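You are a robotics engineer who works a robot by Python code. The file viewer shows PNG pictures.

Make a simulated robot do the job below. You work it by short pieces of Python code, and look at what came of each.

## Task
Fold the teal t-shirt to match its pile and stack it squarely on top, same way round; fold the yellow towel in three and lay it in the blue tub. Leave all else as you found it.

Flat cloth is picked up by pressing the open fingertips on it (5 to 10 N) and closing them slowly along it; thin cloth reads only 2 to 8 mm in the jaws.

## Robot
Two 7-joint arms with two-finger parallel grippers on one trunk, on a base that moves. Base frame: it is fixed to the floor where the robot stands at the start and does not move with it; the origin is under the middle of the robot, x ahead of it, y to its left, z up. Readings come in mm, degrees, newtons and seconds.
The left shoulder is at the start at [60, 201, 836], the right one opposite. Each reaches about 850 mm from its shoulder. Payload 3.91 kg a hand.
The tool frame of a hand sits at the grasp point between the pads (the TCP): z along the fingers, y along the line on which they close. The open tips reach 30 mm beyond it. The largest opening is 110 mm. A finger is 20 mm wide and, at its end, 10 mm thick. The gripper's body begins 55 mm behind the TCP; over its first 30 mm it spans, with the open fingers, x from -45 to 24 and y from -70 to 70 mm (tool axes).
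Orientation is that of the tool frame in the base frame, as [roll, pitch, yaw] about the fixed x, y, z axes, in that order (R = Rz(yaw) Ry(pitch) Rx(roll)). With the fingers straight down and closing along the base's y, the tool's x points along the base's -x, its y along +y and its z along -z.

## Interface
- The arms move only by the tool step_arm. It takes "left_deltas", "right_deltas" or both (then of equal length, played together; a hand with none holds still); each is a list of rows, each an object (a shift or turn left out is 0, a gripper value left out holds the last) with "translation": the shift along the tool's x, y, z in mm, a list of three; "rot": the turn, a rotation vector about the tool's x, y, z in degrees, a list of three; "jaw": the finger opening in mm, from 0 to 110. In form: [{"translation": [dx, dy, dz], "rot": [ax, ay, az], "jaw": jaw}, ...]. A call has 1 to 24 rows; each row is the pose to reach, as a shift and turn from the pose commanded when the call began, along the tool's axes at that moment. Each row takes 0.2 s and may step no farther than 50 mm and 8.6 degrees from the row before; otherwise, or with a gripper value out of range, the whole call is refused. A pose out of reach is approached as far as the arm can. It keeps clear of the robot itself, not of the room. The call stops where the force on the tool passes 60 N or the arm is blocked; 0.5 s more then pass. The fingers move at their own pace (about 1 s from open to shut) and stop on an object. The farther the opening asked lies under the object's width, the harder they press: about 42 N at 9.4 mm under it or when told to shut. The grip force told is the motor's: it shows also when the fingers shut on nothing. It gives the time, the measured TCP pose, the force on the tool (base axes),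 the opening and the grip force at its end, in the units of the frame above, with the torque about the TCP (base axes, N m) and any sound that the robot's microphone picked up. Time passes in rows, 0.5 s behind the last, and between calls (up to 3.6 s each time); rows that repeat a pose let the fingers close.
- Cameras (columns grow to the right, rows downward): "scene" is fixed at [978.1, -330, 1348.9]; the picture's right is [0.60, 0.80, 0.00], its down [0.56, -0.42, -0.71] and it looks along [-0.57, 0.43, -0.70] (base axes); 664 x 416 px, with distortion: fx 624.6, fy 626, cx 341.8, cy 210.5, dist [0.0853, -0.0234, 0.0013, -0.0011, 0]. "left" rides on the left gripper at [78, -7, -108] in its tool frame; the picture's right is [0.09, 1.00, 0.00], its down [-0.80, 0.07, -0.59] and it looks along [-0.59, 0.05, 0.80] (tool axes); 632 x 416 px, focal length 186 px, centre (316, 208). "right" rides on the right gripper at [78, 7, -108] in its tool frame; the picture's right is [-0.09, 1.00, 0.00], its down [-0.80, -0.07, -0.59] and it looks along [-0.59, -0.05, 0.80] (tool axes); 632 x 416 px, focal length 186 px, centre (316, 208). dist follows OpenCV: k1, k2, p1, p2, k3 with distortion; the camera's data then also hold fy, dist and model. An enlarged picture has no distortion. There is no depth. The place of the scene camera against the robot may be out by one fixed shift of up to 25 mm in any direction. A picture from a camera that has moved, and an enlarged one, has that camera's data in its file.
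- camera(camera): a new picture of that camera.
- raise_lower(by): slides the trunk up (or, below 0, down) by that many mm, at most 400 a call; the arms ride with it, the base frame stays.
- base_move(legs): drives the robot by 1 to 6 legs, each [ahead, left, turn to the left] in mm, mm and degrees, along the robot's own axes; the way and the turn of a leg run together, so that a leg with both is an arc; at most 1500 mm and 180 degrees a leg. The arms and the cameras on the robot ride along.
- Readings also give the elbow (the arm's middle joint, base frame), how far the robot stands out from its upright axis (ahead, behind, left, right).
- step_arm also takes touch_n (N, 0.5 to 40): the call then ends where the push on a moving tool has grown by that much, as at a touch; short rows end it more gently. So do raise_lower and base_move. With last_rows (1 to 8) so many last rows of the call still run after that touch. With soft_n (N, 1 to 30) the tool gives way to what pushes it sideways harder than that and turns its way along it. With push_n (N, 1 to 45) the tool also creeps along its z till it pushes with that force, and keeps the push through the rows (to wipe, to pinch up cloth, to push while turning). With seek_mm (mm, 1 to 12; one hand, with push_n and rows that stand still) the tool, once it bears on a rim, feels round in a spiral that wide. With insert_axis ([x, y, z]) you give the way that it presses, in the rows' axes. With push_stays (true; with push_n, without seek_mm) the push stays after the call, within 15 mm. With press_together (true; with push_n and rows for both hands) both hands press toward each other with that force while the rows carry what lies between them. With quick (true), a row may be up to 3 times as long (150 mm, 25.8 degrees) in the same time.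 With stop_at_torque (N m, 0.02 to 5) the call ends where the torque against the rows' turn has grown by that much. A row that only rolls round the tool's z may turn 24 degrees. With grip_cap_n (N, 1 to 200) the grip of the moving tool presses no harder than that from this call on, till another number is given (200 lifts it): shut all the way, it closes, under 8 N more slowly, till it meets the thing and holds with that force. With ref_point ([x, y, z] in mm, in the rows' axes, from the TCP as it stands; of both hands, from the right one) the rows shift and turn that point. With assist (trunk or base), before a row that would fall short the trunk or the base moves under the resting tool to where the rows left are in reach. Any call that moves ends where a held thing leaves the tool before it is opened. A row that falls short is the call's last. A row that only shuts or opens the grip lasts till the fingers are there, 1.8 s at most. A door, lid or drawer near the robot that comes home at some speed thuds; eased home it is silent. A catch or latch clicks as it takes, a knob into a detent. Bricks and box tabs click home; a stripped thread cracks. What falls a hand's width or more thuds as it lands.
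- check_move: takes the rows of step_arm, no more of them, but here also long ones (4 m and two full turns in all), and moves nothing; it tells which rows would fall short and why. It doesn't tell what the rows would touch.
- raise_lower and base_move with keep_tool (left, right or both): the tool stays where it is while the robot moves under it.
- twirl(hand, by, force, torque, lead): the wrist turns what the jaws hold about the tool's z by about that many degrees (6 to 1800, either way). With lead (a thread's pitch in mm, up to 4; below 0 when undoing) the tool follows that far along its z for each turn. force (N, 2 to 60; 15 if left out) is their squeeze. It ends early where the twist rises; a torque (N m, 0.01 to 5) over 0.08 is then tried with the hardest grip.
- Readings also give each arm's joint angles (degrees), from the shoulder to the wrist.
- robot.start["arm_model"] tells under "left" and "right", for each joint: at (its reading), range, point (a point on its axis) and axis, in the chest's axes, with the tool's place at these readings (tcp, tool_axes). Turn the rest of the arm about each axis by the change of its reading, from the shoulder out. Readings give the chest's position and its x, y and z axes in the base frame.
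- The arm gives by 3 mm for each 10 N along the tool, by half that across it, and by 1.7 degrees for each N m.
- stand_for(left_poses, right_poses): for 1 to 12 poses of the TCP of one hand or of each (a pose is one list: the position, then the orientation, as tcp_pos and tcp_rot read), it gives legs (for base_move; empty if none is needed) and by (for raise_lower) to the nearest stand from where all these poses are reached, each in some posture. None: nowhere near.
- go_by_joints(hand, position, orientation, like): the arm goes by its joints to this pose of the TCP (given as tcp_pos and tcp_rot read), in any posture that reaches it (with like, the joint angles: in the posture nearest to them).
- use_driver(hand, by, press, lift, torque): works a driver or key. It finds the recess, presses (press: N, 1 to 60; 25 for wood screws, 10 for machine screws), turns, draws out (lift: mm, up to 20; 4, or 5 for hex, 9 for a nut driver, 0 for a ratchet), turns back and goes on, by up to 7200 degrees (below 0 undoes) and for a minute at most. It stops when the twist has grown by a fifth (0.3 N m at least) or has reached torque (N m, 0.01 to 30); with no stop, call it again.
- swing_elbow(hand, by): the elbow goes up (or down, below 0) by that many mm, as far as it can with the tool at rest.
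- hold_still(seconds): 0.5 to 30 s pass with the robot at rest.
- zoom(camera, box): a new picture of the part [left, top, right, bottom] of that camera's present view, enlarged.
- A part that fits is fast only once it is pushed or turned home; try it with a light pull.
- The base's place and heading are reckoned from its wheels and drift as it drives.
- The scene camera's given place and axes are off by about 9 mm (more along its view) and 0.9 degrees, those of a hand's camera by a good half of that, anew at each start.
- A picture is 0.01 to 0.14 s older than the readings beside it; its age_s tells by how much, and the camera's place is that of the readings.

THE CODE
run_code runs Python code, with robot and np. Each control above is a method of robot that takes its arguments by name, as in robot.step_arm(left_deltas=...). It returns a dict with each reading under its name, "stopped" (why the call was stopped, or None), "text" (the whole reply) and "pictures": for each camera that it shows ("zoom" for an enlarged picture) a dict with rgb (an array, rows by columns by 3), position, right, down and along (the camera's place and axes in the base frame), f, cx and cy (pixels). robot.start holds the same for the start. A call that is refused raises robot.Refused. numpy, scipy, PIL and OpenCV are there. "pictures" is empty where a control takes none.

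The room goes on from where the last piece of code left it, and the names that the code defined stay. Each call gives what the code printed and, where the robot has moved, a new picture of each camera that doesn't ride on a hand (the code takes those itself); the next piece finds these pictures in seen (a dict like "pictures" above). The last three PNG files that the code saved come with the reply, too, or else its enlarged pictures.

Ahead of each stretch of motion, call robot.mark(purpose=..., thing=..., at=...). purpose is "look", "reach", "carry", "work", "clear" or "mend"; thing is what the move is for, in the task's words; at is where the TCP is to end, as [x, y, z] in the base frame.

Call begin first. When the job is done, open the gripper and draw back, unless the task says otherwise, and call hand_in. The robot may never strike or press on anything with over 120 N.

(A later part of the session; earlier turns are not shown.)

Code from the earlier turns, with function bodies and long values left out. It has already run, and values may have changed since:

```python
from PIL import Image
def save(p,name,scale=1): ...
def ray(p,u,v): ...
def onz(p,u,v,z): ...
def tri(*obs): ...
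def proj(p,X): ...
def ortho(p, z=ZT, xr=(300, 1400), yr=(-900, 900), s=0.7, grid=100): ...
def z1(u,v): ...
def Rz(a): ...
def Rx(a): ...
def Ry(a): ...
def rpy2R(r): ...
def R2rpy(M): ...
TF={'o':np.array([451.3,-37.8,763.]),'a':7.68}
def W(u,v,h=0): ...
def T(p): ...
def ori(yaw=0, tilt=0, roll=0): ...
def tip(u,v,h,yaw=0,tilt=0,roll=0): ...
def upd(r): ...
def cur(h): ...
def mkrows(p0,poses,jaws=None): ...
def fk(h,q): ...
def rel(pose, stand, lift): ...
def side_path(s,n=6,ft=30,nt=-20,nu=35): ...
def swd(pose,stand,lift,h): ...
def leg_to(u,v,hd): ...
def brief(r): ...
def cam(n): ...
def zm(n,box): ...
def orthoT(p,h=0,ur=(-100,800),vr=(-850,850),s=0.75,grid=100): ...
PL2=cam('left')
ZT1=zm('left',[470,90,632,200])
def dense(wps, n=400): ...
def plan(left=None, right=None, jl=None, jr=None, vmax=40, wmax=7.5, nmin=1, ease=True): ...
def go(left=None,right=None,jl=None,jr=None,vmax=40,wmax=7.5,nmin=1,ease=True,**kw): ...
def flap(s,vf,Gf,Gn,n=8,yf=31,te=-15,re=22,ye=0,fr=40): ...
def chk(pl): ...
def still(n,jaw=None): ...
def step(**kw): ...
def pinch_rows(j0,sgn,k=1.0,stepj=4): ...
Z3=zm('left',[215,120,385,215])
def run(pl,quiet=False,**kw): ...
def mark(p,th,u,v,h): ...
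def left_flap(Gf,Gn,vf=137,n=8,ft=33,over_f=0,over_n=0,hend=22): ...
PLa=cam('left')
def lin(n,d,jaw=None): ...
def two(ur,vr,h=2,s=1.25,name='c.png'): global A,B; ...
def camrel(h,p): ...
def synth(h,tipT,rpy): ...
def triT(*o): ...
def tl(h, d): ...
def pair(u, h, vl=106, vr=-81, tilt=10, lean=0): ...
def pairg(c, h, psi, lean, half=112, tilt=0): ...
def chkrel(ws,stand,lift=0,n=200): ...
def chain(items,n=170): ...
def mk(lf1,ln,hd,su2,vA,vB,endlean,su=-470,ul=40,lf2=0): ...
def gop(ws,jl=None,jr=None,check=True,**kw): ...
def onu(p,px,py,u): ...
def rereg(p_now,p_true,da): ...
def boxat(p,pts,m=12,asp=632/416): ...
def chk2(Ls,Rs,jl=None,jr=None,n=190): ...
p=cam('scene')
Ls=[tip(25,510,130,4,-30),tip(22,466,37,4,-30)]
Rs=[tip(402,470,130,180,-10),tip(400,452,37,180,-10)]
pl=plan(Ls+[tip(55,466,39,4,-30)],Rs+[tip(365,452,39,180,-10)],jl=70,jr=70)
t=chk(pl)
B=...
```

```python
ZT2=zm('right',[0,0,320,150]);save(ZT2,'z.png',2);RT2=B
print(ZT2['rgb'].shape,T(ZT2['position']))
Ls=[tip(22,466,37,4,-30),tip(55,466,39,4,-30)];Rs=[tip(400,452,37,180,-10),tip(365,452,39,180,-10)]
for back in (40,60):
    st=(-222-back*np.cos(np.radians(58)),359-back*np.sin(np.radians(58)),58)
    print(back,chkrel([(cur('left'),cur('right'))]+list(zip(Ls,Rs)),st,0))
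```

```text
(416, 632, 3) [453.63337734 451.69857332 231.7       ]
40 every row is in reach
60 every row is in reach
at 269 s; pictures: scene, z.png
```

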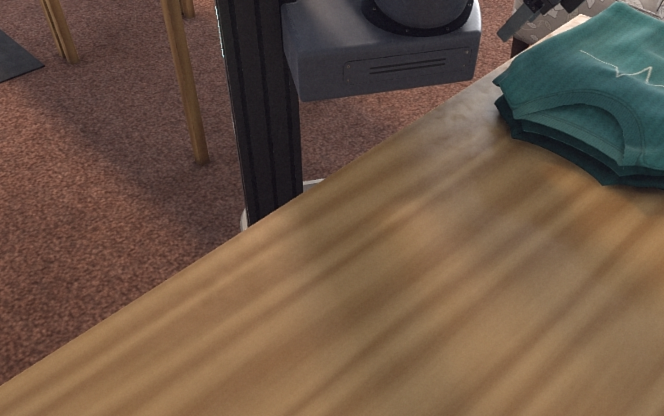

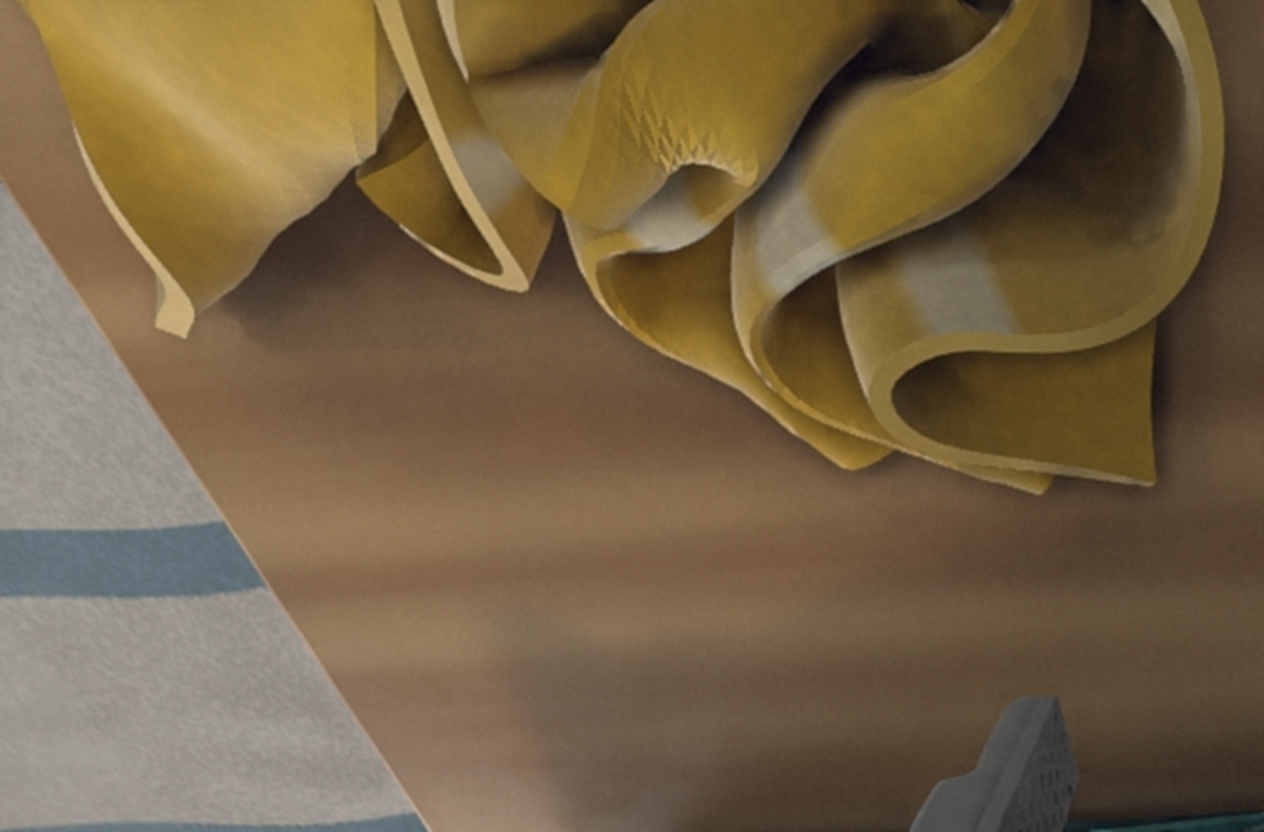

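```python
mark('reach','teal t-shirt (square its sides on the pile)',22,466,60)
r=upd(robot.base_move(legs=[[-50,0,0]],keep_tool='both'));brief(r)
pl=plan([tip(22,466,37,4,-30)],[tip(400,452,37,180,-10)],jl=70,jr=70);t=chk(pl);print(t)
if t.startswith('every'):
    r=run(pl)
    A=cam('left');B=cam('right')
    im=Image.new('RGB',(1264,416));im.paste(Image.fromarray(A['rgb']),(0,0));im.paste(Image.fromarray(B['rgb']),(632,0));im=im.resize((1896,624));im.save('c.png')
```

```text
t 270.6 stopped None base [168.9, 233.6, 64.9] chest z 1066.1
  left tip(T) [ 22.5 482.8  82.8] rot [179.8, -30.3, -169.1] F [-1.1, 0.0, 0.3] gap 69.4 grip 0.1 q [-47.2, 74.3, 11.8, 72.7, -19.9, 82.7, 16.3]
  right tip(T) [401.6 459.3  81.5] rot [179.7, -9.8, 6.8] F [-0.3, -0.9, -0.5] gap 70.2 grip 0.0 q [6.1, 38.5, -34.3, 92.8, -1.7, 33.9, -152.1]
every row is in reach
NOTE ['stops so far: 1']
t 271.6 stopped None base [168.9, 233.6, 64.9] chest z 1066.2
  left tip(T) [ 21.6 465.3  37.3] rot [179.8, -29.8, -169.1] F [-1.1, 0.0, 0.7] gap 69.4 grip 0.0 q [-48.2, 79.6, 11.3, 72.4, -20.2, 77.4, 17.8]
  right tip(T) [399.4 451.5  37.3] rot [180.0, -10.1, 6.7] F [-0.1, -0.6, 0.0] gap 70.2 grip 0.0 q [10.6, 42.9, -31.5, 94.1, -0.9, 27.0, -153.0]
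at 272 s; pictures: scene, c.png
```

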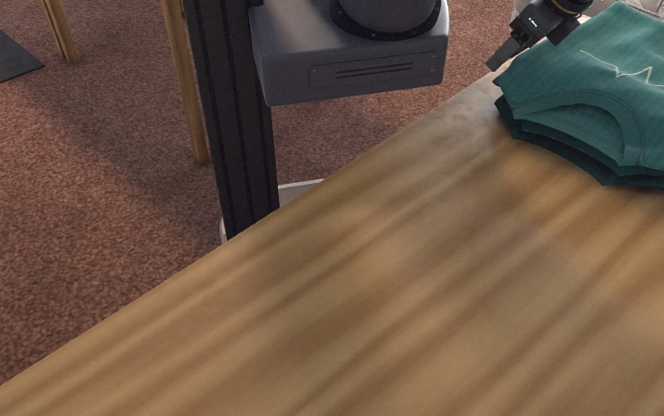

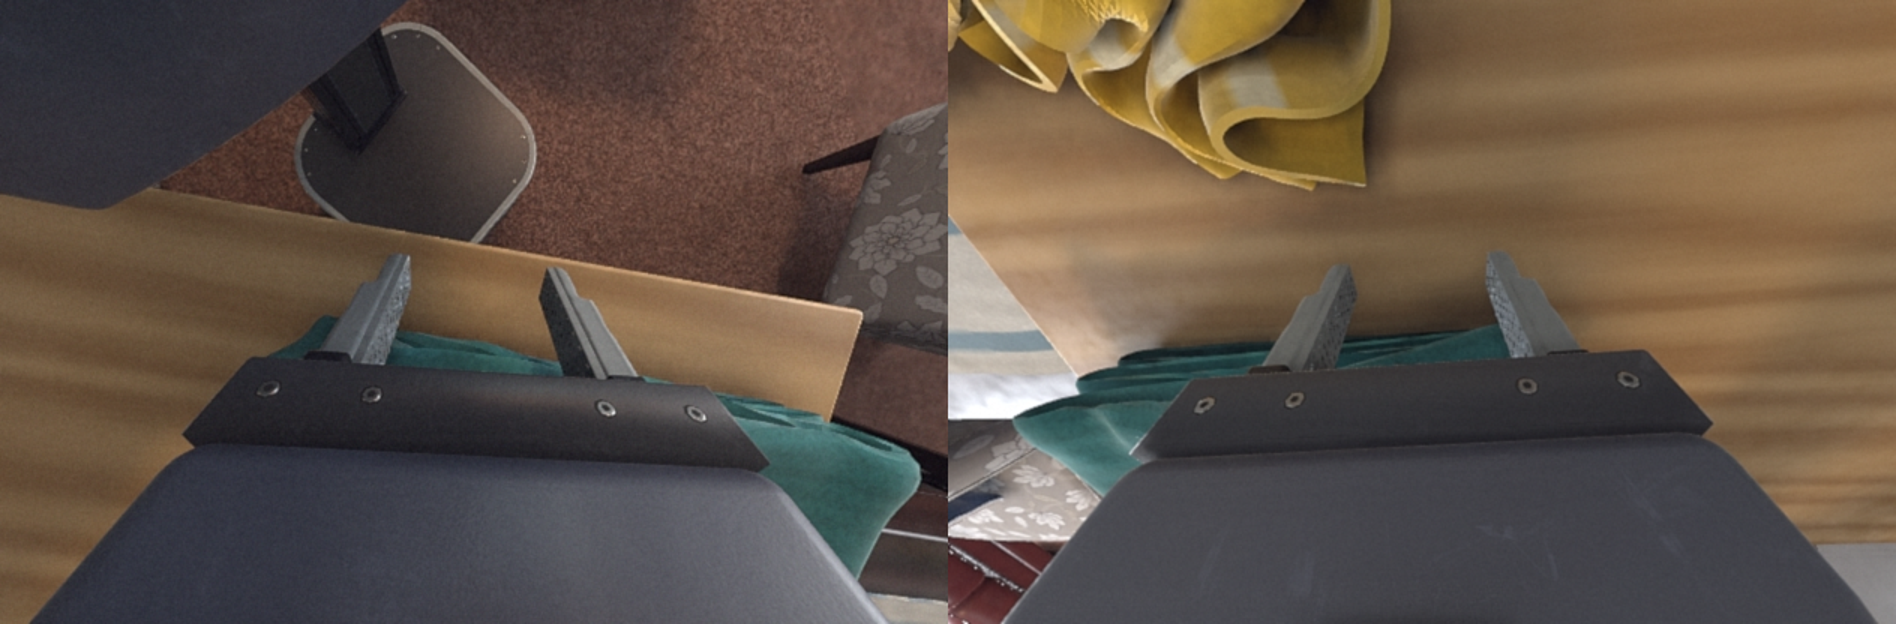

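```python
RT3=B;ZT3=zm('right',[0,0,320,150])
mark('work','teal t-shirt (pat its sides square)',70,462,62)
r=go([tip(58,460,39,2,-28)],[tip(362,452,39,180,-10)],nmin=6)
A=cam('left');B=cam('right')
im=Image.new('RGB',(1264,416));im.paste(Image.fromarray(A['rgb']),(0,0));im.paste(Image.fromarray(B['rgb']),(632,0));im=im.resize((1896,624));im.save('c.png')
save(zm('scene',[440,0,664,200]),'z.png',2)
```

```text
NOTE ['stops so far: 1']
t 273.2 stopped None base [168.9, 233.6, 64.9] chest z 1066.1
  left tip(T) [ 57.8 460.3  39.2] rot [179.9, -28.4, -171.0] F [-1.5, 0.4, 0.5] gap 69.4 grip 0.1 q [-50.0, 83.4, 11.7, 62.8, -20.7, 81.7, 15.3]
  right tip(T) [362.7 451.9  38.9] rot [180.0, -10.2, 6.7] F [0.8, -0.6, 0.0] gap 70.2 grip 0.0 q [5.6, 40.8, -33.6, 101.9, -2.3, 22.8, -149.4]
at 273 s; pictures: scene, c.png, z.png
```

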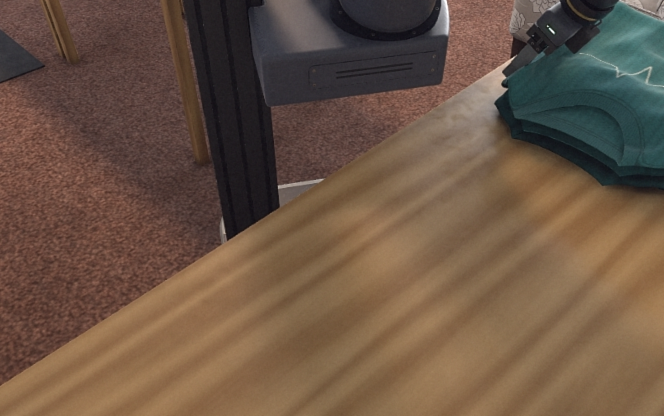

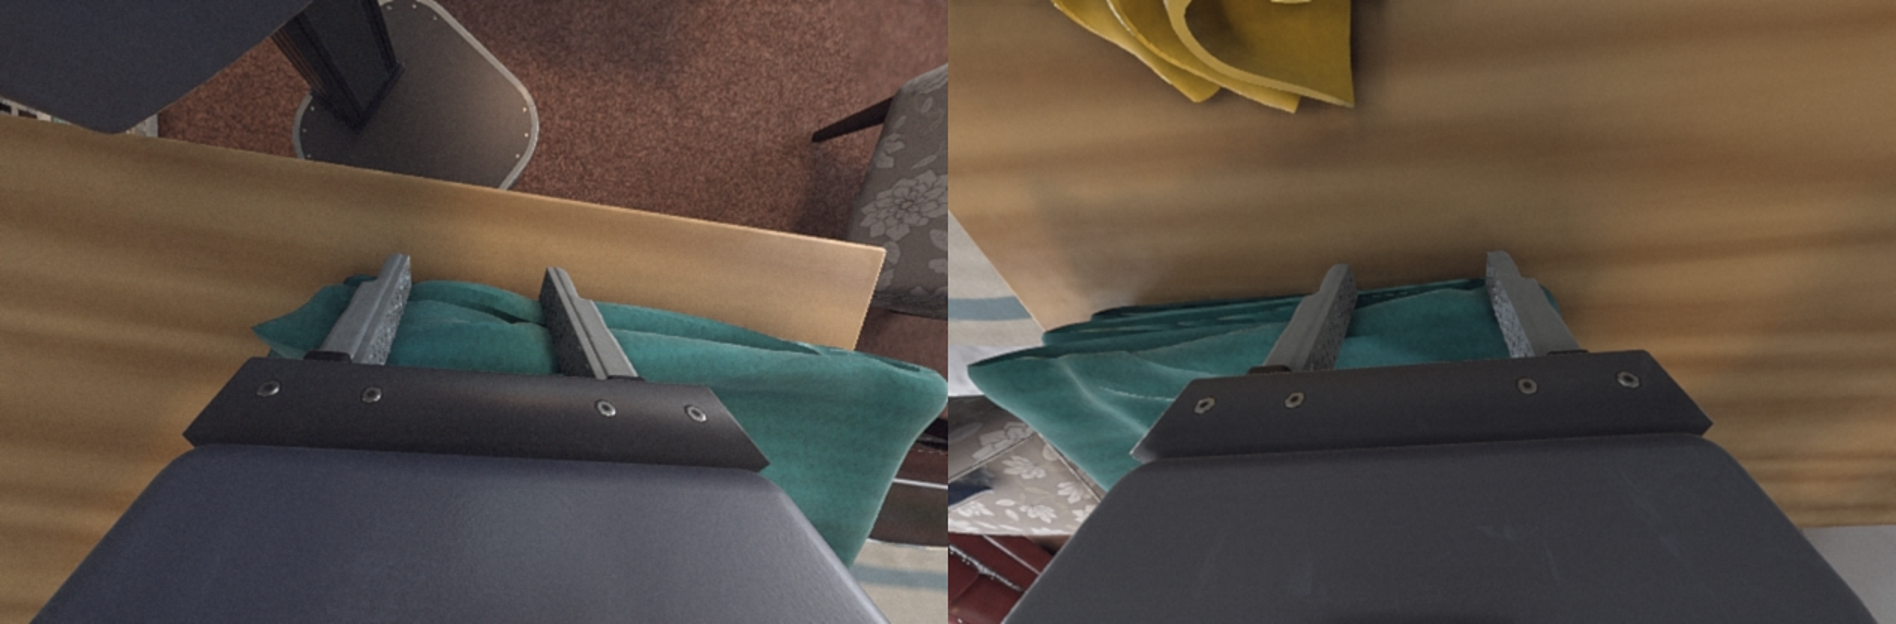

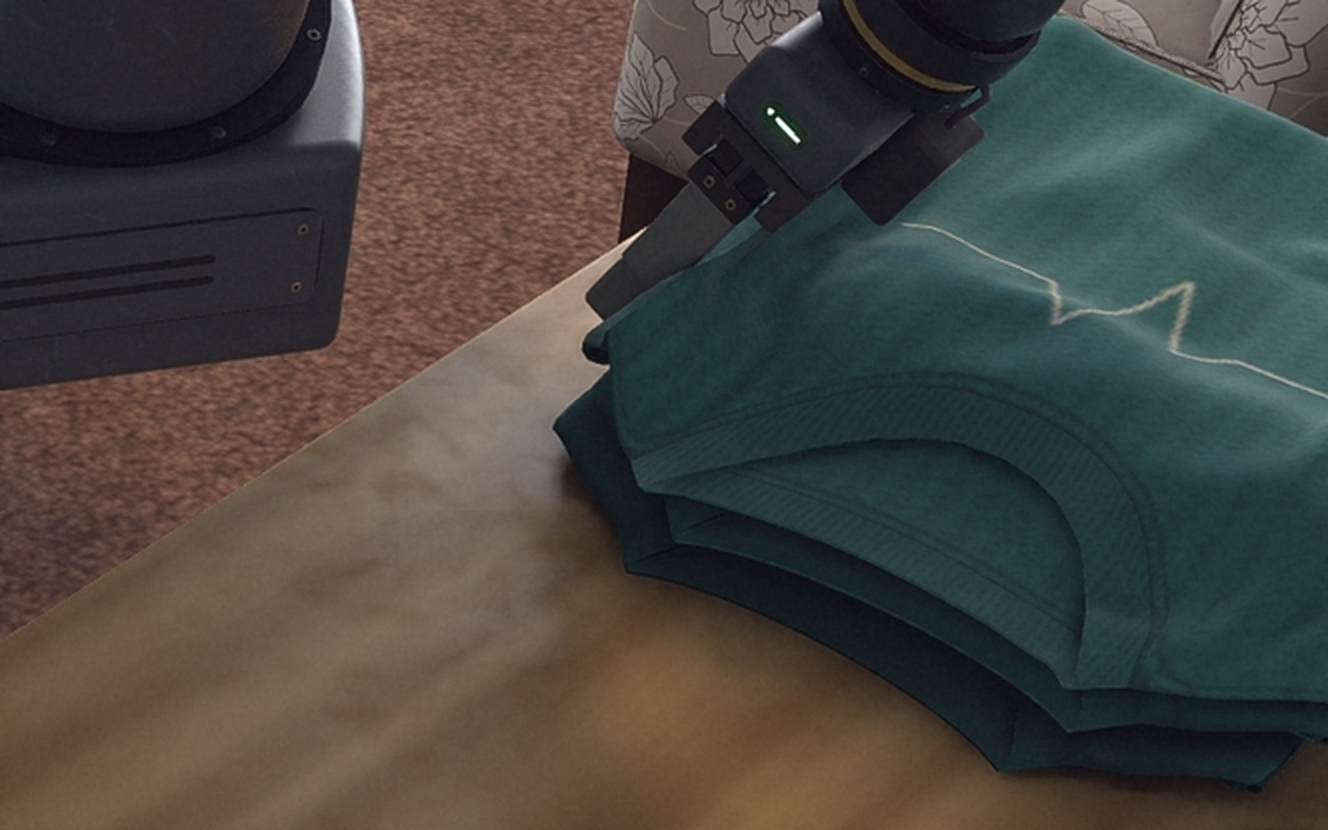

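```python
for n in ['ZT1','PL2','PLa','Z3']:
    p=globals()[n];print(n,p['rgb'].shape,T(p['position']).round(),(Rz(-TF['a'])@p['along']).round(2))
save(ZT1,'a.png',2);save(Z3,'b.png',2)
ims=[orthoT(p,h=25,ur=(400,730),vr=(420,790),s=2,grid=50) for p in (ZT1,PL2,PLa,Z3)]
im=Image.new('RGB',(1480,1320))
for i,x in enumerate(ims): im.paste(x,((i%2)*740,(i//2)*660))
im.save('c.png')
```

```text
ZT1 (416, 632, 3) [294.  22. 531.] [ 0.58 -0.09 -0.81]
PL2 (416, 632, 3) [294.  22. 531.] [ 0.58 -0.09 -0.81]
PLa (416, 632, 3) [158. 562. 327.] [ 0.64  0.45 -0.62]
Z3 (416, 632, 3) [326. 101. 327.] [ 0.78  0.08 -0.62]
at 273 s; pictures: a.png, b.png, c.png
```

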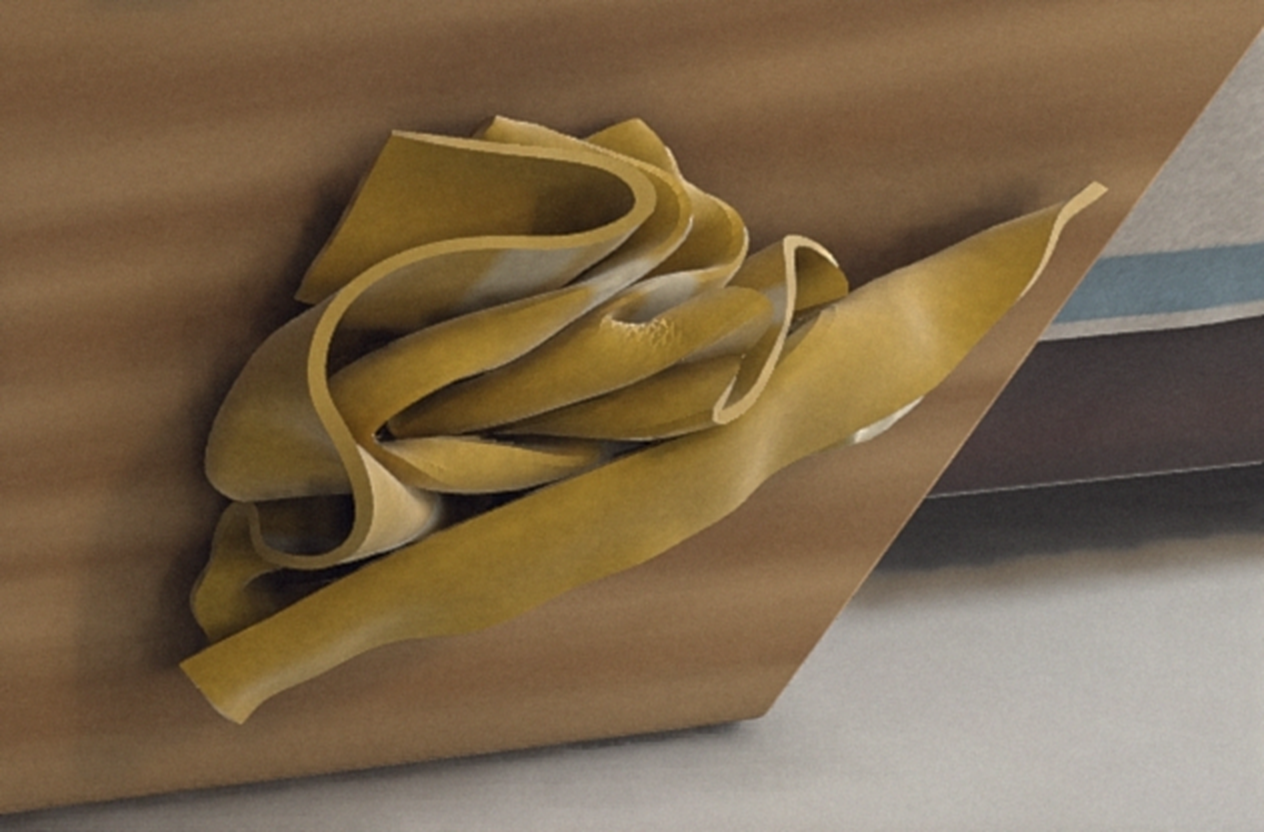

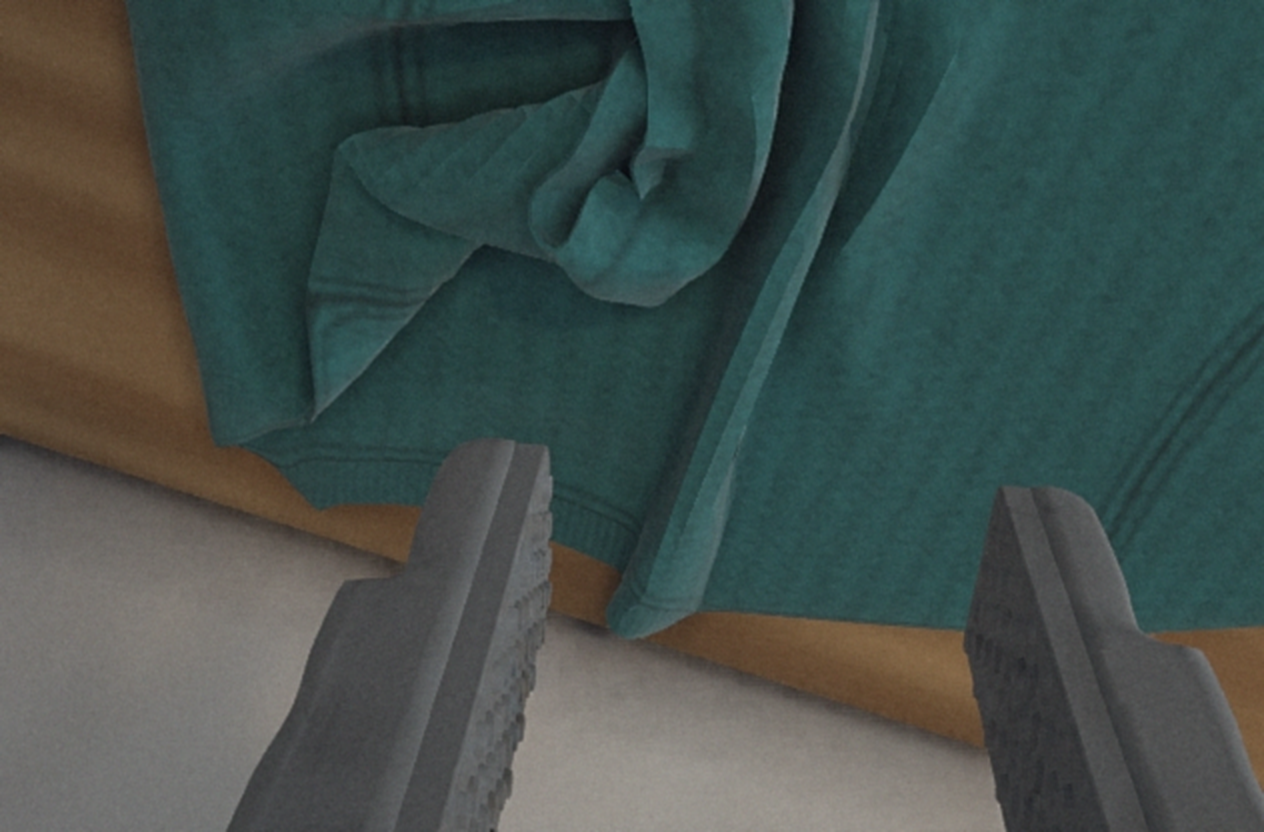

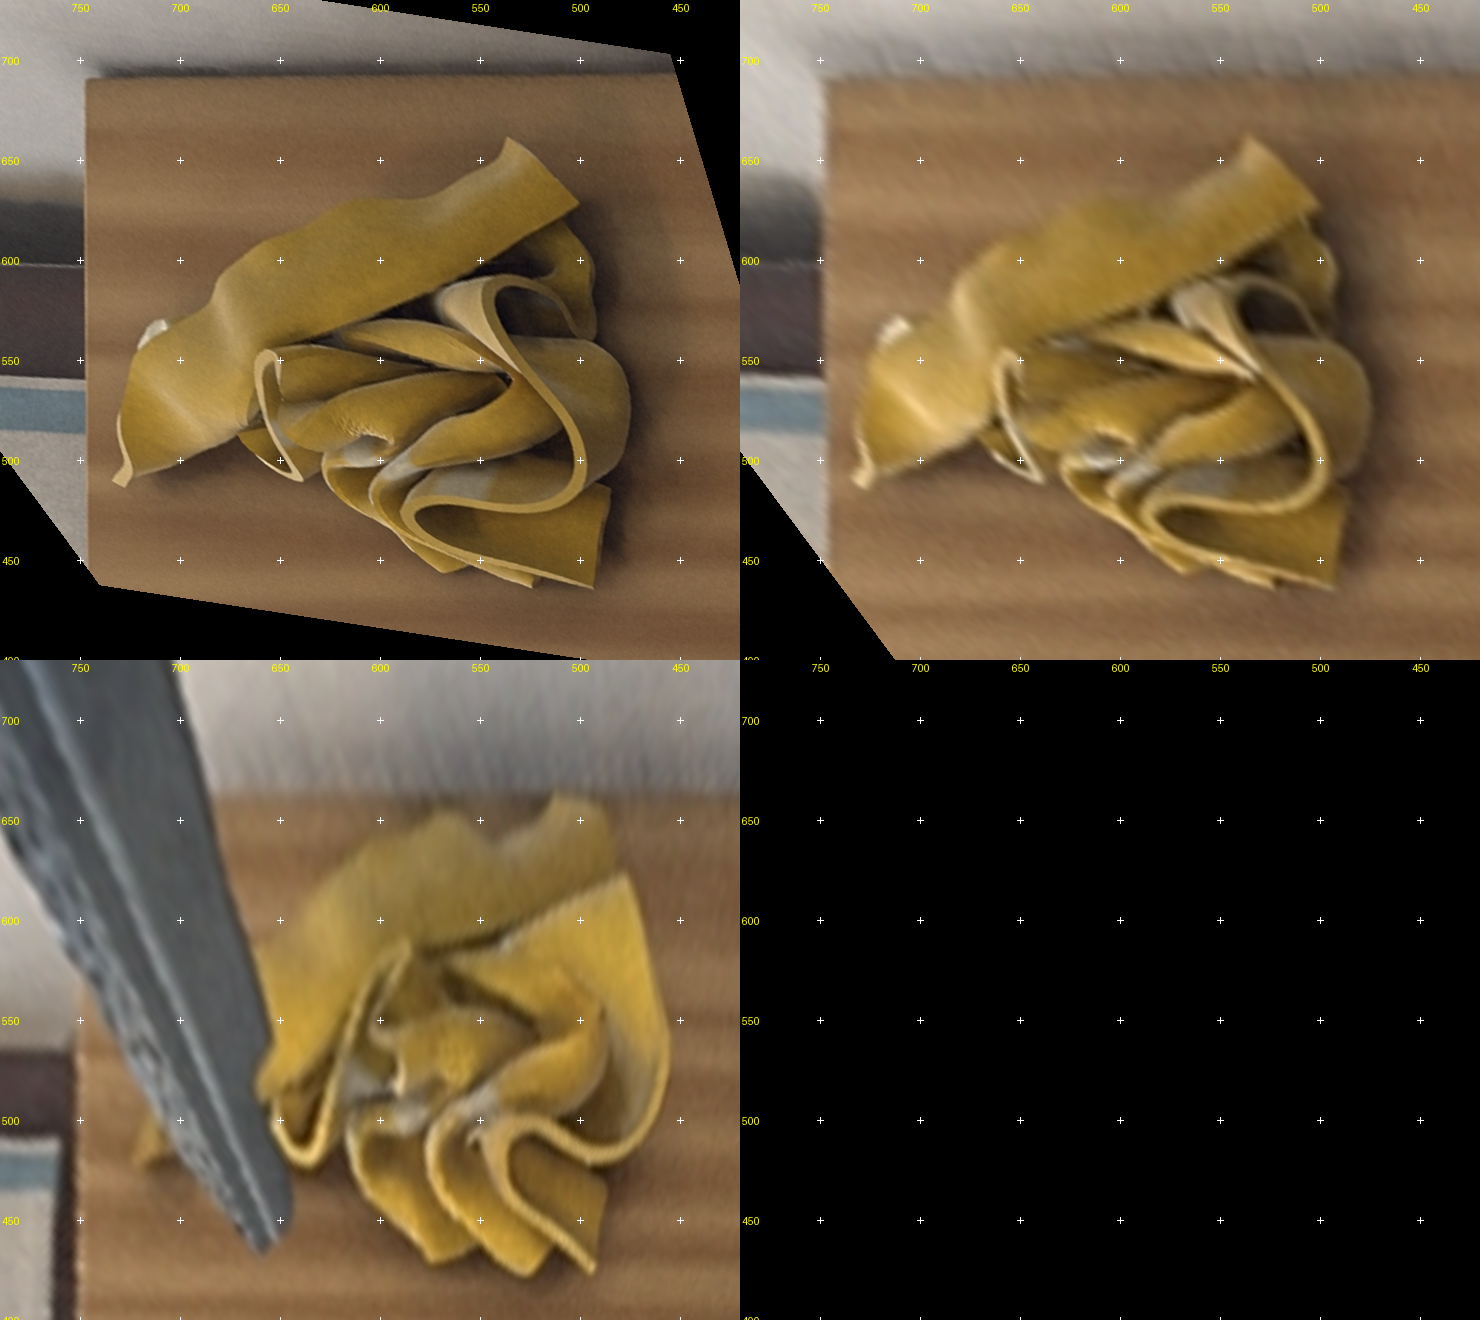

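```python
Ls=[tip(42,462,75,2,-28),tip(70,520,170,0,-12),tip(230,650,230,10,20)]
Rs=[tip(375,452,75,178,-10),tip(390,455,170,150,-5),tip(410,470,220,80,5)]
pl=plan(Ls,Rs,jl=[70,70,70],jr=[70,70,70]);t=chk(pl);print(t)
print(chain([((Ls[-1],Rs[-1]),(-248,317,58),0)]+[((Ls[-1],Rs[-1]),(-248+k*188,317+k*63,58-k*43),80) for k in (0,.25,.5,.75,1)]))
if t.startswith('every'):
    mark('clear','teal t-shirt',230,650,260)
    run(pl)
    A=cam('left');B=cam('right')
    im=Image.new('RGB',(1264,416));im.paste(Image.fromarray(A['rgb']),(0,0));im.paste(Image.fromarray(B['rgb']),(632,0));im=im.resize((1896,624));im.save('c.png')
```

```text
every row is in reach
every row is in reach
NOTE ['stops so far: 1']
t 277.0 stopped None base [168.9, 233.6, 64.9] chest z 1065.4
  left tip(T) [230.3 650.6 229.5] rot [-179.6, 20.3, -163.3] F [-0.4, -0.2, -0.5] gap 69.4 grip 0.0 q [-38.1, 62.6, 11.4, 55.2, -26.3, 58.3, 5.4]
  right tip(T) [410.4 470.4 220.1] rot [179.9, 5.0, -93.3] F [0.0, -0.4, -0.1] gap 70.2 grip 0.0 q [-7.3, 35.7, -58.8, 76.9, 21.5, 66.9, -70.1]
at 277 s; pictures: scene, c.png
```

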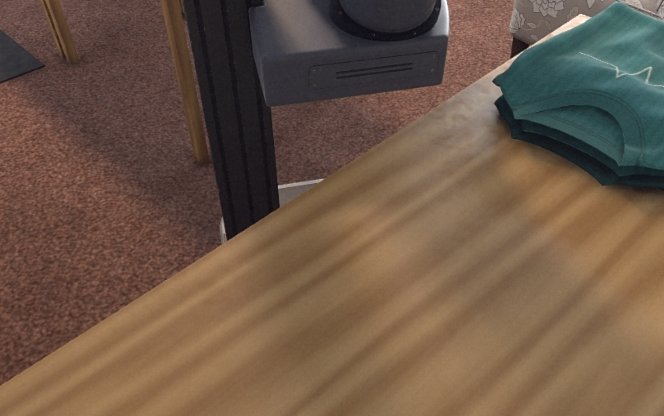

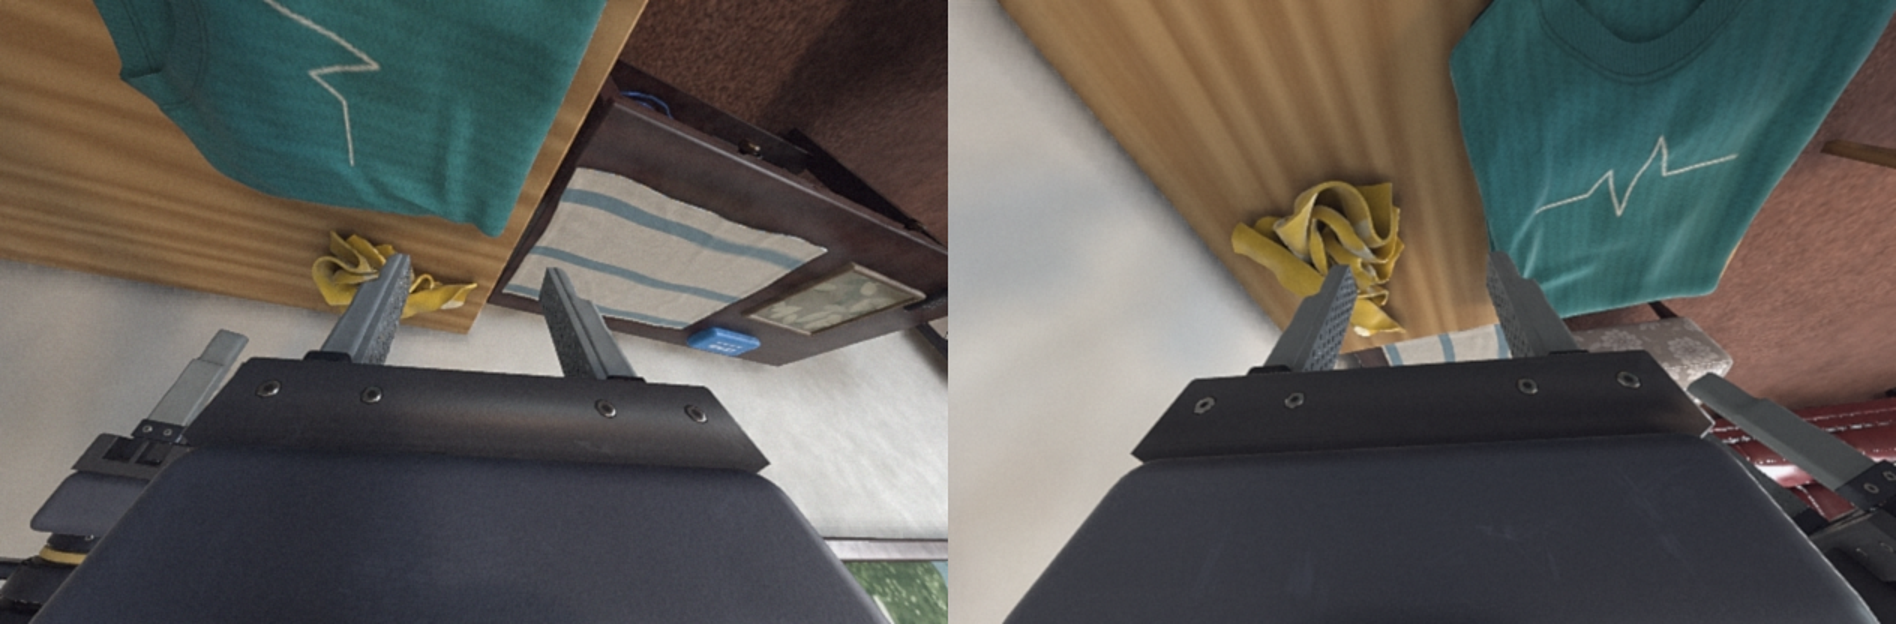

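```python
ZL4=zm('left',[195,135,330,230]);ZR4=zm('right',[175,110,345,235]);save(ZL4,'a.png',2);save(ZR4,'b.png',2)
two((0,450),(300,760),62,2)
```

```text
at 277 s; pictures: a.png, b.png, c.png
```

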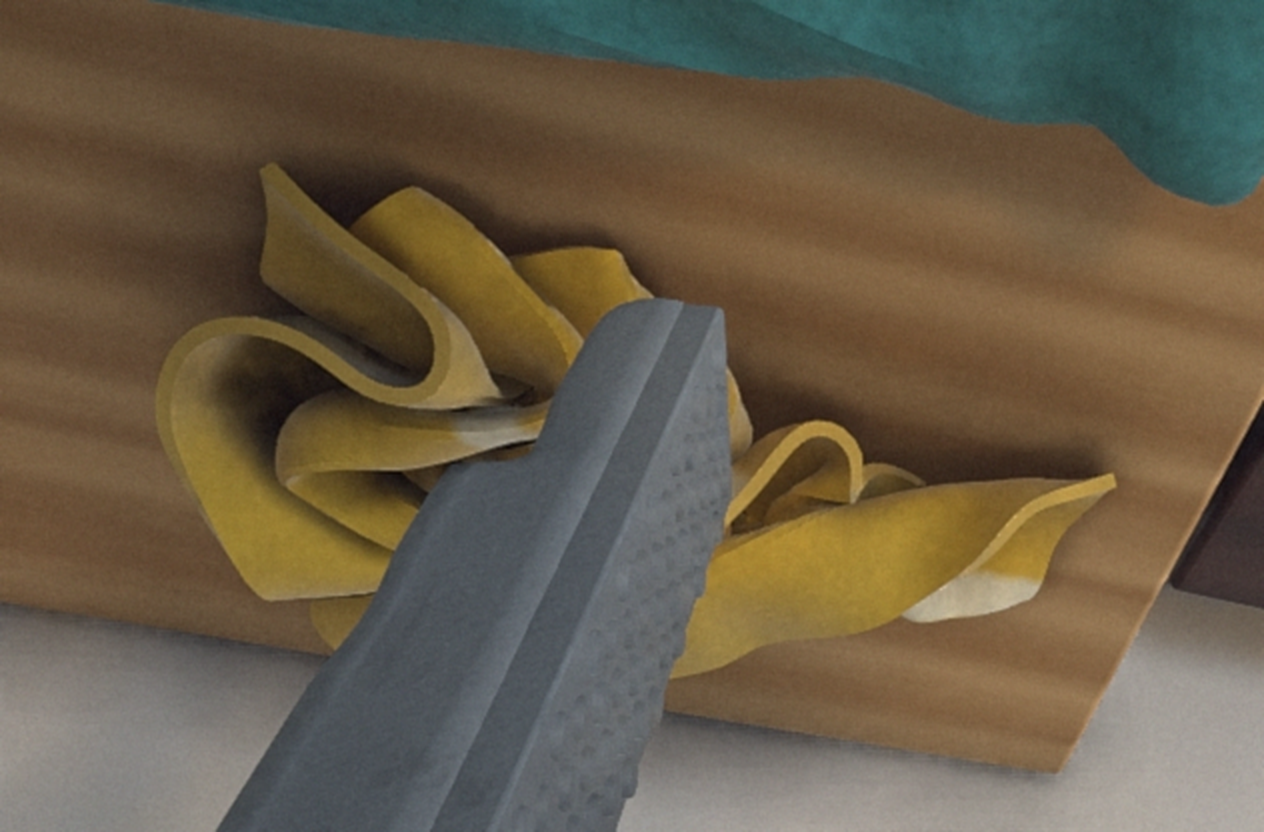

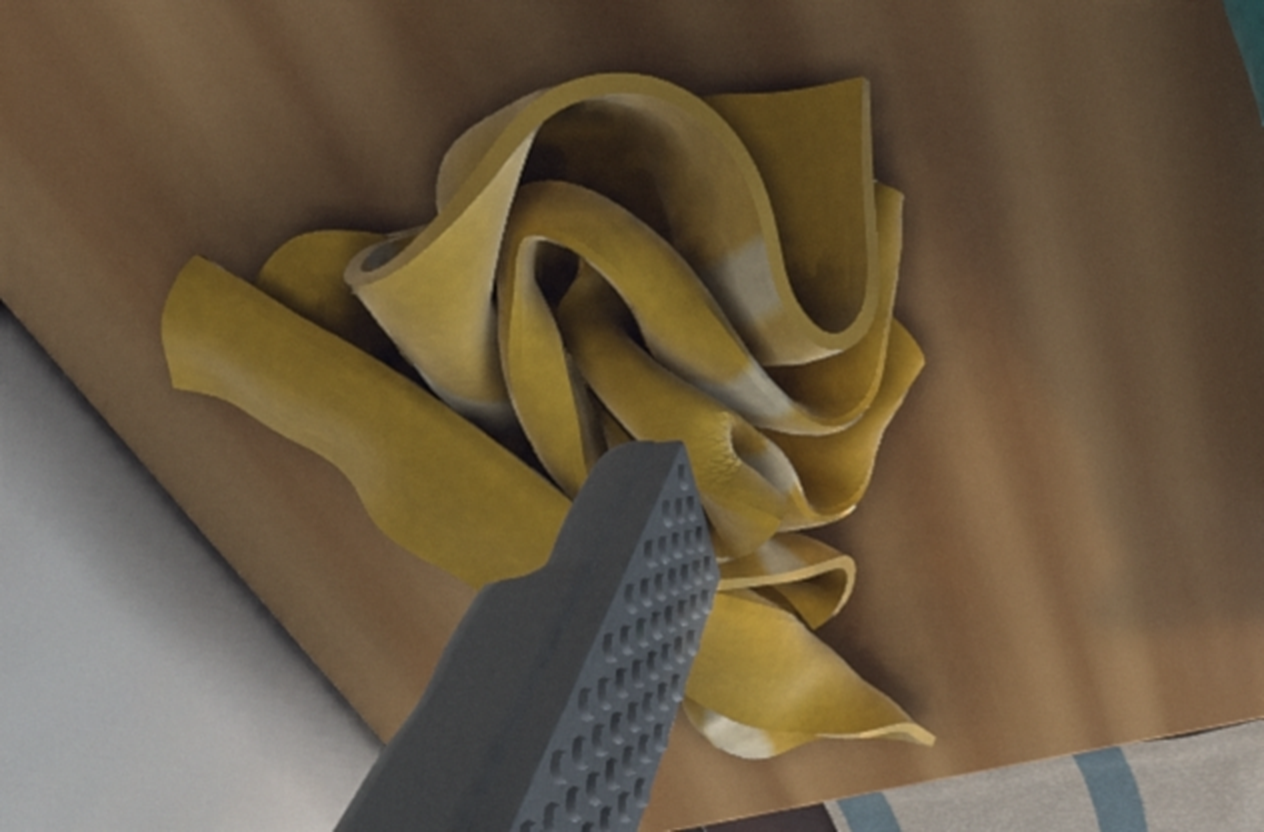

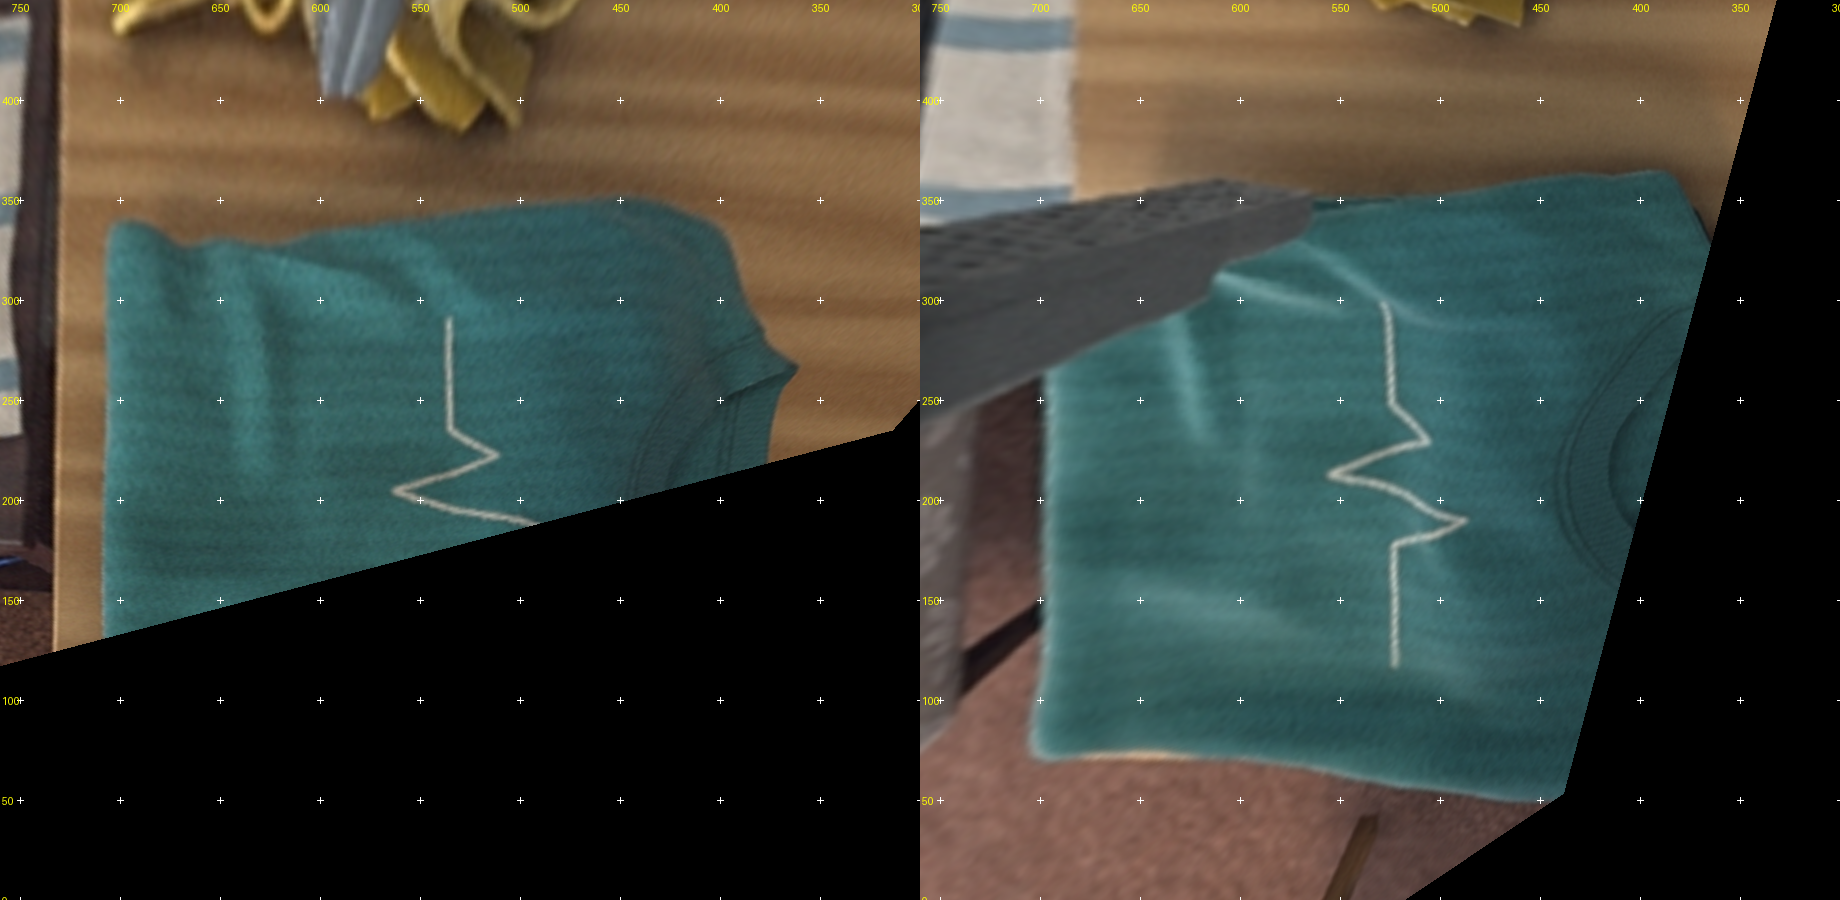

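```python
def t2(*o): return triT(*[(p,x/2,y/2) for p,x,y in o])
try:
    print('c1',t2((ZL4,270,168),(ZR4,866,80),(ZT2,1155,485)))
except Exception as e: print(e)
```

```text
c1 (array([447.4, 477.2,   3.9]), [2.7, 1.7, 4.3])
at 277 s; pictures: none, as the robot has not moved
```

```python
obs={'c1':[(ZL4,270,168),(ZR4,866,80),(ZT2,1155,485)],
'pt':[(ZL4,1112,482),(ZR4,930,740),(ZT2,172,333)],
'p2':[(ZL4,413,187),(ZR4,902,195),(ZT2,1045,492)],
'p3':[(ZL4,617,252),(ZR4,924,358),(ZT2,850,468)],
'l4':[(ZR4,852,565),(ZT2,520,288)],
'c2':[(ZR4,815,628),(ZT2,358,178)],
'Shi':[(ZL4,265,598),(ZR4,350,275)],
'wr':[(ZR4,730,425),(ZT2,690,163)],
'Sb':[(ZL4,440,385),(ZR4,838,342),(ZT2,880,400)]}
P3={}
for k,o in obs.items(): P3[k]=t2(*o);print(k,P3[k])
# register ZT1 with a planar shift+turn
from scipy.optimize import least_squares
z1={'c1':(392,133),'pt':(1100,185),'p2':(495,118),'p3':(638,120),'l4':(793,237),'c2':(848,290),'wr':(612,322)}
def moved(p,x):
    q=dict(p);R_=Rz(x[2]);q['position']=p['position']+np.array([x[0],x[1],0])
    for k in('right','down','along'): q[k]=R_@p[k]
    return q
def res(x):
    q=moved(ZT1,x);return np.r_[np.concatenate([proj(q,np.array([W(*P3[k][0])]))[0][0]-np.array(v)/2 for k,v in z1.items()]),x[0]*0.05,x[1]*0.05,x[2]*0.5]
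s=least_squares(res,[0,0,0]);print(s.x,res(s.x).round(1));ZT1r=moved(ZT1,s.x)
print('bandA',t2((ZR4,197,257),(ZT1r,182,665)));print('bandB',t2((ZR4,175,385),(ZT1r,240,722)))
print('tablecorner',t2((ZL4,1058,772),(ZT1r,765,716)), T(onz(ZL4,529,386,761)))
print('white',t2((ZL4,1035,595),(ZR4,775,755)))
print('bump',t2((ZR4,345,470),(ZT1r,400,642)))
```

```text
c1 (array([447.4, 477.2,   3.9]), [2.7, 1.7, 4.3])
pt (array([503.6, 717.8,  10.9]), [2.9, 3.7, 5.8])
p2 (array([448.6, 510.7,  -1. ]), [2.0, 1.6, 3.4])
p3 (array([458.8, 563.8,  -1.9]), [2.3, 3.0, 5.2])
l4 (array([498.2, 609.1,  34.9]), [3.3, 3.3])
c2 (array([510.6, 612.3,  58.1]), [3.4, 3.4])
Shi (array([576.3, 469.8,  56.9]), [1.7, 1.7])
wr (array([486.7, 512.6, 114.7]), [7.1, 7.1])
Sb (array([469.9, 528.1,  47.5]), [2.5, 2.8, 5.1])
[ -0.5217326  -17.27994696  -1.19789328] [-23.8   0.5 -16.   -0.4 -27.8  -0.8 -21.2  -0.5   0.7   2.8   6.8   4.
  68.6   0.9  -0.   -0.9  -0.6]
bandA (array([623.7, 461.2,  41.7]), [0.8, 0.8])
bandB (array([652.8, 490.5,  44.3]), [0.9, 0.9])
tablecorner (array([ 7.182e+02,  7.510e+02, -4.000e-01]), [4.6, 4.6]) [712.26352204 748.42501693  -2.        ]
white (array([566.5, 706.2,  10.3]), [1.0, 1.0])
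bump (array([615.2, 521.3,  57.9]), [1.9, 1.9])
at 277 s; pictures: none, as the robot has not moved
```

```python
views={'L':ZL4,'R':ZR4,'T2':ZT2,'T1':ZT1}
O={'c1':{'L':(270,168),'R':(866,80),'T2':(1155,485),'T1':(392,133)},
'pt':{'L':(1112,482),'R':(930,740),'T2':(172,333),'T1':(1100,185)},
'p2':{'L':(413,187),'R':(902,195),'T2':(1045,492),'T1':(495,118)},
'p3':{'L':(617,252),'R':(924,358),'T2':(850,468),'T1':(638,120)},
'l4':{'R':(852,565),'T2':(520,288),'T1':(797,237)},
'c2':{'R':(815,628),'T2':(358,178),'T1':(848,290)},
'wr':{'R':(730,425),'T2':(700,163),'T1':(612,322)},
'Shi':{'L':(265,598),'R':(350,275),'T1':(320,567)},
'Sb':{'L':(440,385),'R':(838,342),'T2':(880,400),'T1':(645,195)},
'bA':{'R':(197,257),'T1':(182,665)},'bB':{'R':(175,385),'T1':(240,722)},
'tc':{'L':(1058,772),'T1':(765,716)},'white':{'L':(1035,595),'R':(775,755),'T1':(920,400)},
'bump':{'R':(345,470),'T1':(400,642)}}
from scipy.spatial.transform import Rotation as Rot
def mv6(p,x):
    q=dict(p);R_=Rot.from_rotvec(np.radians(x[3:6])).as_matrix();q['position']=p['position']+x[:3]
    for k in('right','down','along'): q[k]=R_@p[k]
    return q
ks=list(O);vs=list(views)
def unp(x): return {v:mv6(views[v],x[6*i:6*i+6]) for i,v in enumerate(vs)},x[24:].reshape(-1,3)
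def res(x):
    V,X=unp(x);r=[]
    for k,P in zip(ks,X):
        for v,uv in O[k].items(): r+=list((proj(V[v],np.array([W(*P)]))[0][0]-np.array(uv)/2)/2.5)
    for i,v in enumerate(vs):
        s=np.array([20,20,3,.5,.5,1.5]) if v=='T1' else np.array([3,3,3,.5,.5,.5]);r+=list(x[6*i:6*i+6]/s)
    r+=[(X[ks.index('tc')][2]+2)/1]
    return np.array(r)
X0=np.array([t2(*[(views[v],*uv) for v,uv in O[k].items()])[0] for k in ks])
s=least_squares(res,np.r_[np.zeros(24),X0.ravel()],loss='soft_l1');V,X=unp(s.x);print(s.x[:24].reshape(4,6).round(1))
for k,P in zip(ks,X): print(k,P.round(),[ (v,(proj(V[v],np.array([W(*P)]))[0][0]-np.array(uv)/2).round().tolist()) for v,uv in O[k].items()])
```

```text
[[  1.1   0.2   0.5  -0.   -0.3   0.5]
 [ -0.3   1.5   2.    0.4   0.1  -0.2]
 [ -0.8  -1.2  -2.6  -0.1   0.1  -0. ]
 [  4.  -25.6  -0.   -0.1  -0.2  -0.6]]
c1 [447. 479.   9.] [('L', [-0.0, 0.0]), ('R', [-0.0, 0.0]), ('T2', [0.0, -0.0]), ('T1', [-0.0, -1.0])]
pt [503. 720.  12.] [('L', [0.0, 0.0]), ('R', [2.0, -1.0]), ('T2', [0.0, -1.0]), ('T1', [0.0, 1.0])]
p2 [448. 512.   5.] [('L', [-1.0, 1.0]), ('R', [0.0, 0.0]), ('T2', [-3.0, 0.0]), ('T1', [-3.0, -3.0])]
p3 [459. 565.   2.] [('L', [-0.0, 0.0]), ('R', [-0.0, 1.0]), ('T2', [-0.0, -0.0]), ('T1', [-1.0, -1.0])]
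l4 [503. 625.  15.] [('R', [0.0, -2.0]), ('T2', [-1.0, 0.0]), ('T1', [-0.0, 0.0])]
c2 [523. 642.  25.] [('R', [0.0, -0.0]), ('T2', [-0.0, 1.0]), ('T1', [-0.0, 3.0])]
wr [517. 561.  31.] [('R', [2.0, 9.0]), ('T2', [3.0, -1.0]), ('T1', [0.0, 1.0])]
Shi [578. 473.  59.] [('L', [2.0, -0.0]), ('R', [-2.0, -2.0]), ('T1', [1.0, -1.0])]
Sb [469. 529.  50.] [('L', [0.0, -1.0]), ('R', [0.0, 1.0]), ('T2', [1.0, -0.0]), ('T1', [1.0, 3.0])]
bA [634. 468.  29.] [('R', [0.0, -0.0]), ('T1', [0.0, 0.0])]
bB [664. 498.  32.] [('R', [0.0, -0.0]), ('T1', [0.0, 1.0])]
tc [721. 755.  -2.] [('L', [0.0, 1.0]), ('T1', [-0.0, -0.0])]
white [573. 711.  10.] [('L', [0.0, -1.0]), ('R', [-6.0, -0.0]), ('T1', [1.0, -1.0])]
bump [626. 532.  44.] [('R', [-0.0, 0.0]), ('T1', [-0.0, -1.0])]
at 277 s; pictures: none, as the robot has not moved
```

```python
Lc,Rc=cur('left'),cur('right')
print(chain([((Lc,Rc),(-248+k*98,317+k*50,58-k*48),80) for k in (0,.25,.5,.75,1)]))
gL=tip(519,708,2,-37,0);gR=tip(655,500,25,0,15,45)
print(chain([((Lc,Rc),(-150,367,10),80),((tip(480,700,120,-30,5),tip(630,430,110,0,15,45)),(-20,390,10),80),((gL,gR),(-20,390,10),80)]))
mark('reach','yellow towel',368,674,330)
r=upd(robot.raise_lower(by=80,keep_tool='both'));print(r['stopped'])
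r=upd(robot.base_move(legs=[leg_to(-150,367,10)],keep_tool='both'));brief(r)
```

```text
every row is in reach
every row is in reach
None
t 286.3 stopped None base [264.0, 297.7, 16.9] chest z 1145.0
  left tip(T) [230.5 652.5 230.1] rot [-179.4, 20.3, -163.4] F [-0.2, 0.0, 0.1] gap 69.4 grip 0.1 q [-23.7, 18.1, -24.3, 127.9, -38.1, 18.7, 32.2]
  right tip(T) [411.5 473.1 220.6] rot [179.7, 4.9, -93.0] F [-0.9, -0.4, -0.2] gap 70.2 grip 0.1 q [-41.3, 62.8, -38.4, 68.3, 21.4, 61.1, -61.5]
at 286 s; pictures: scene
```

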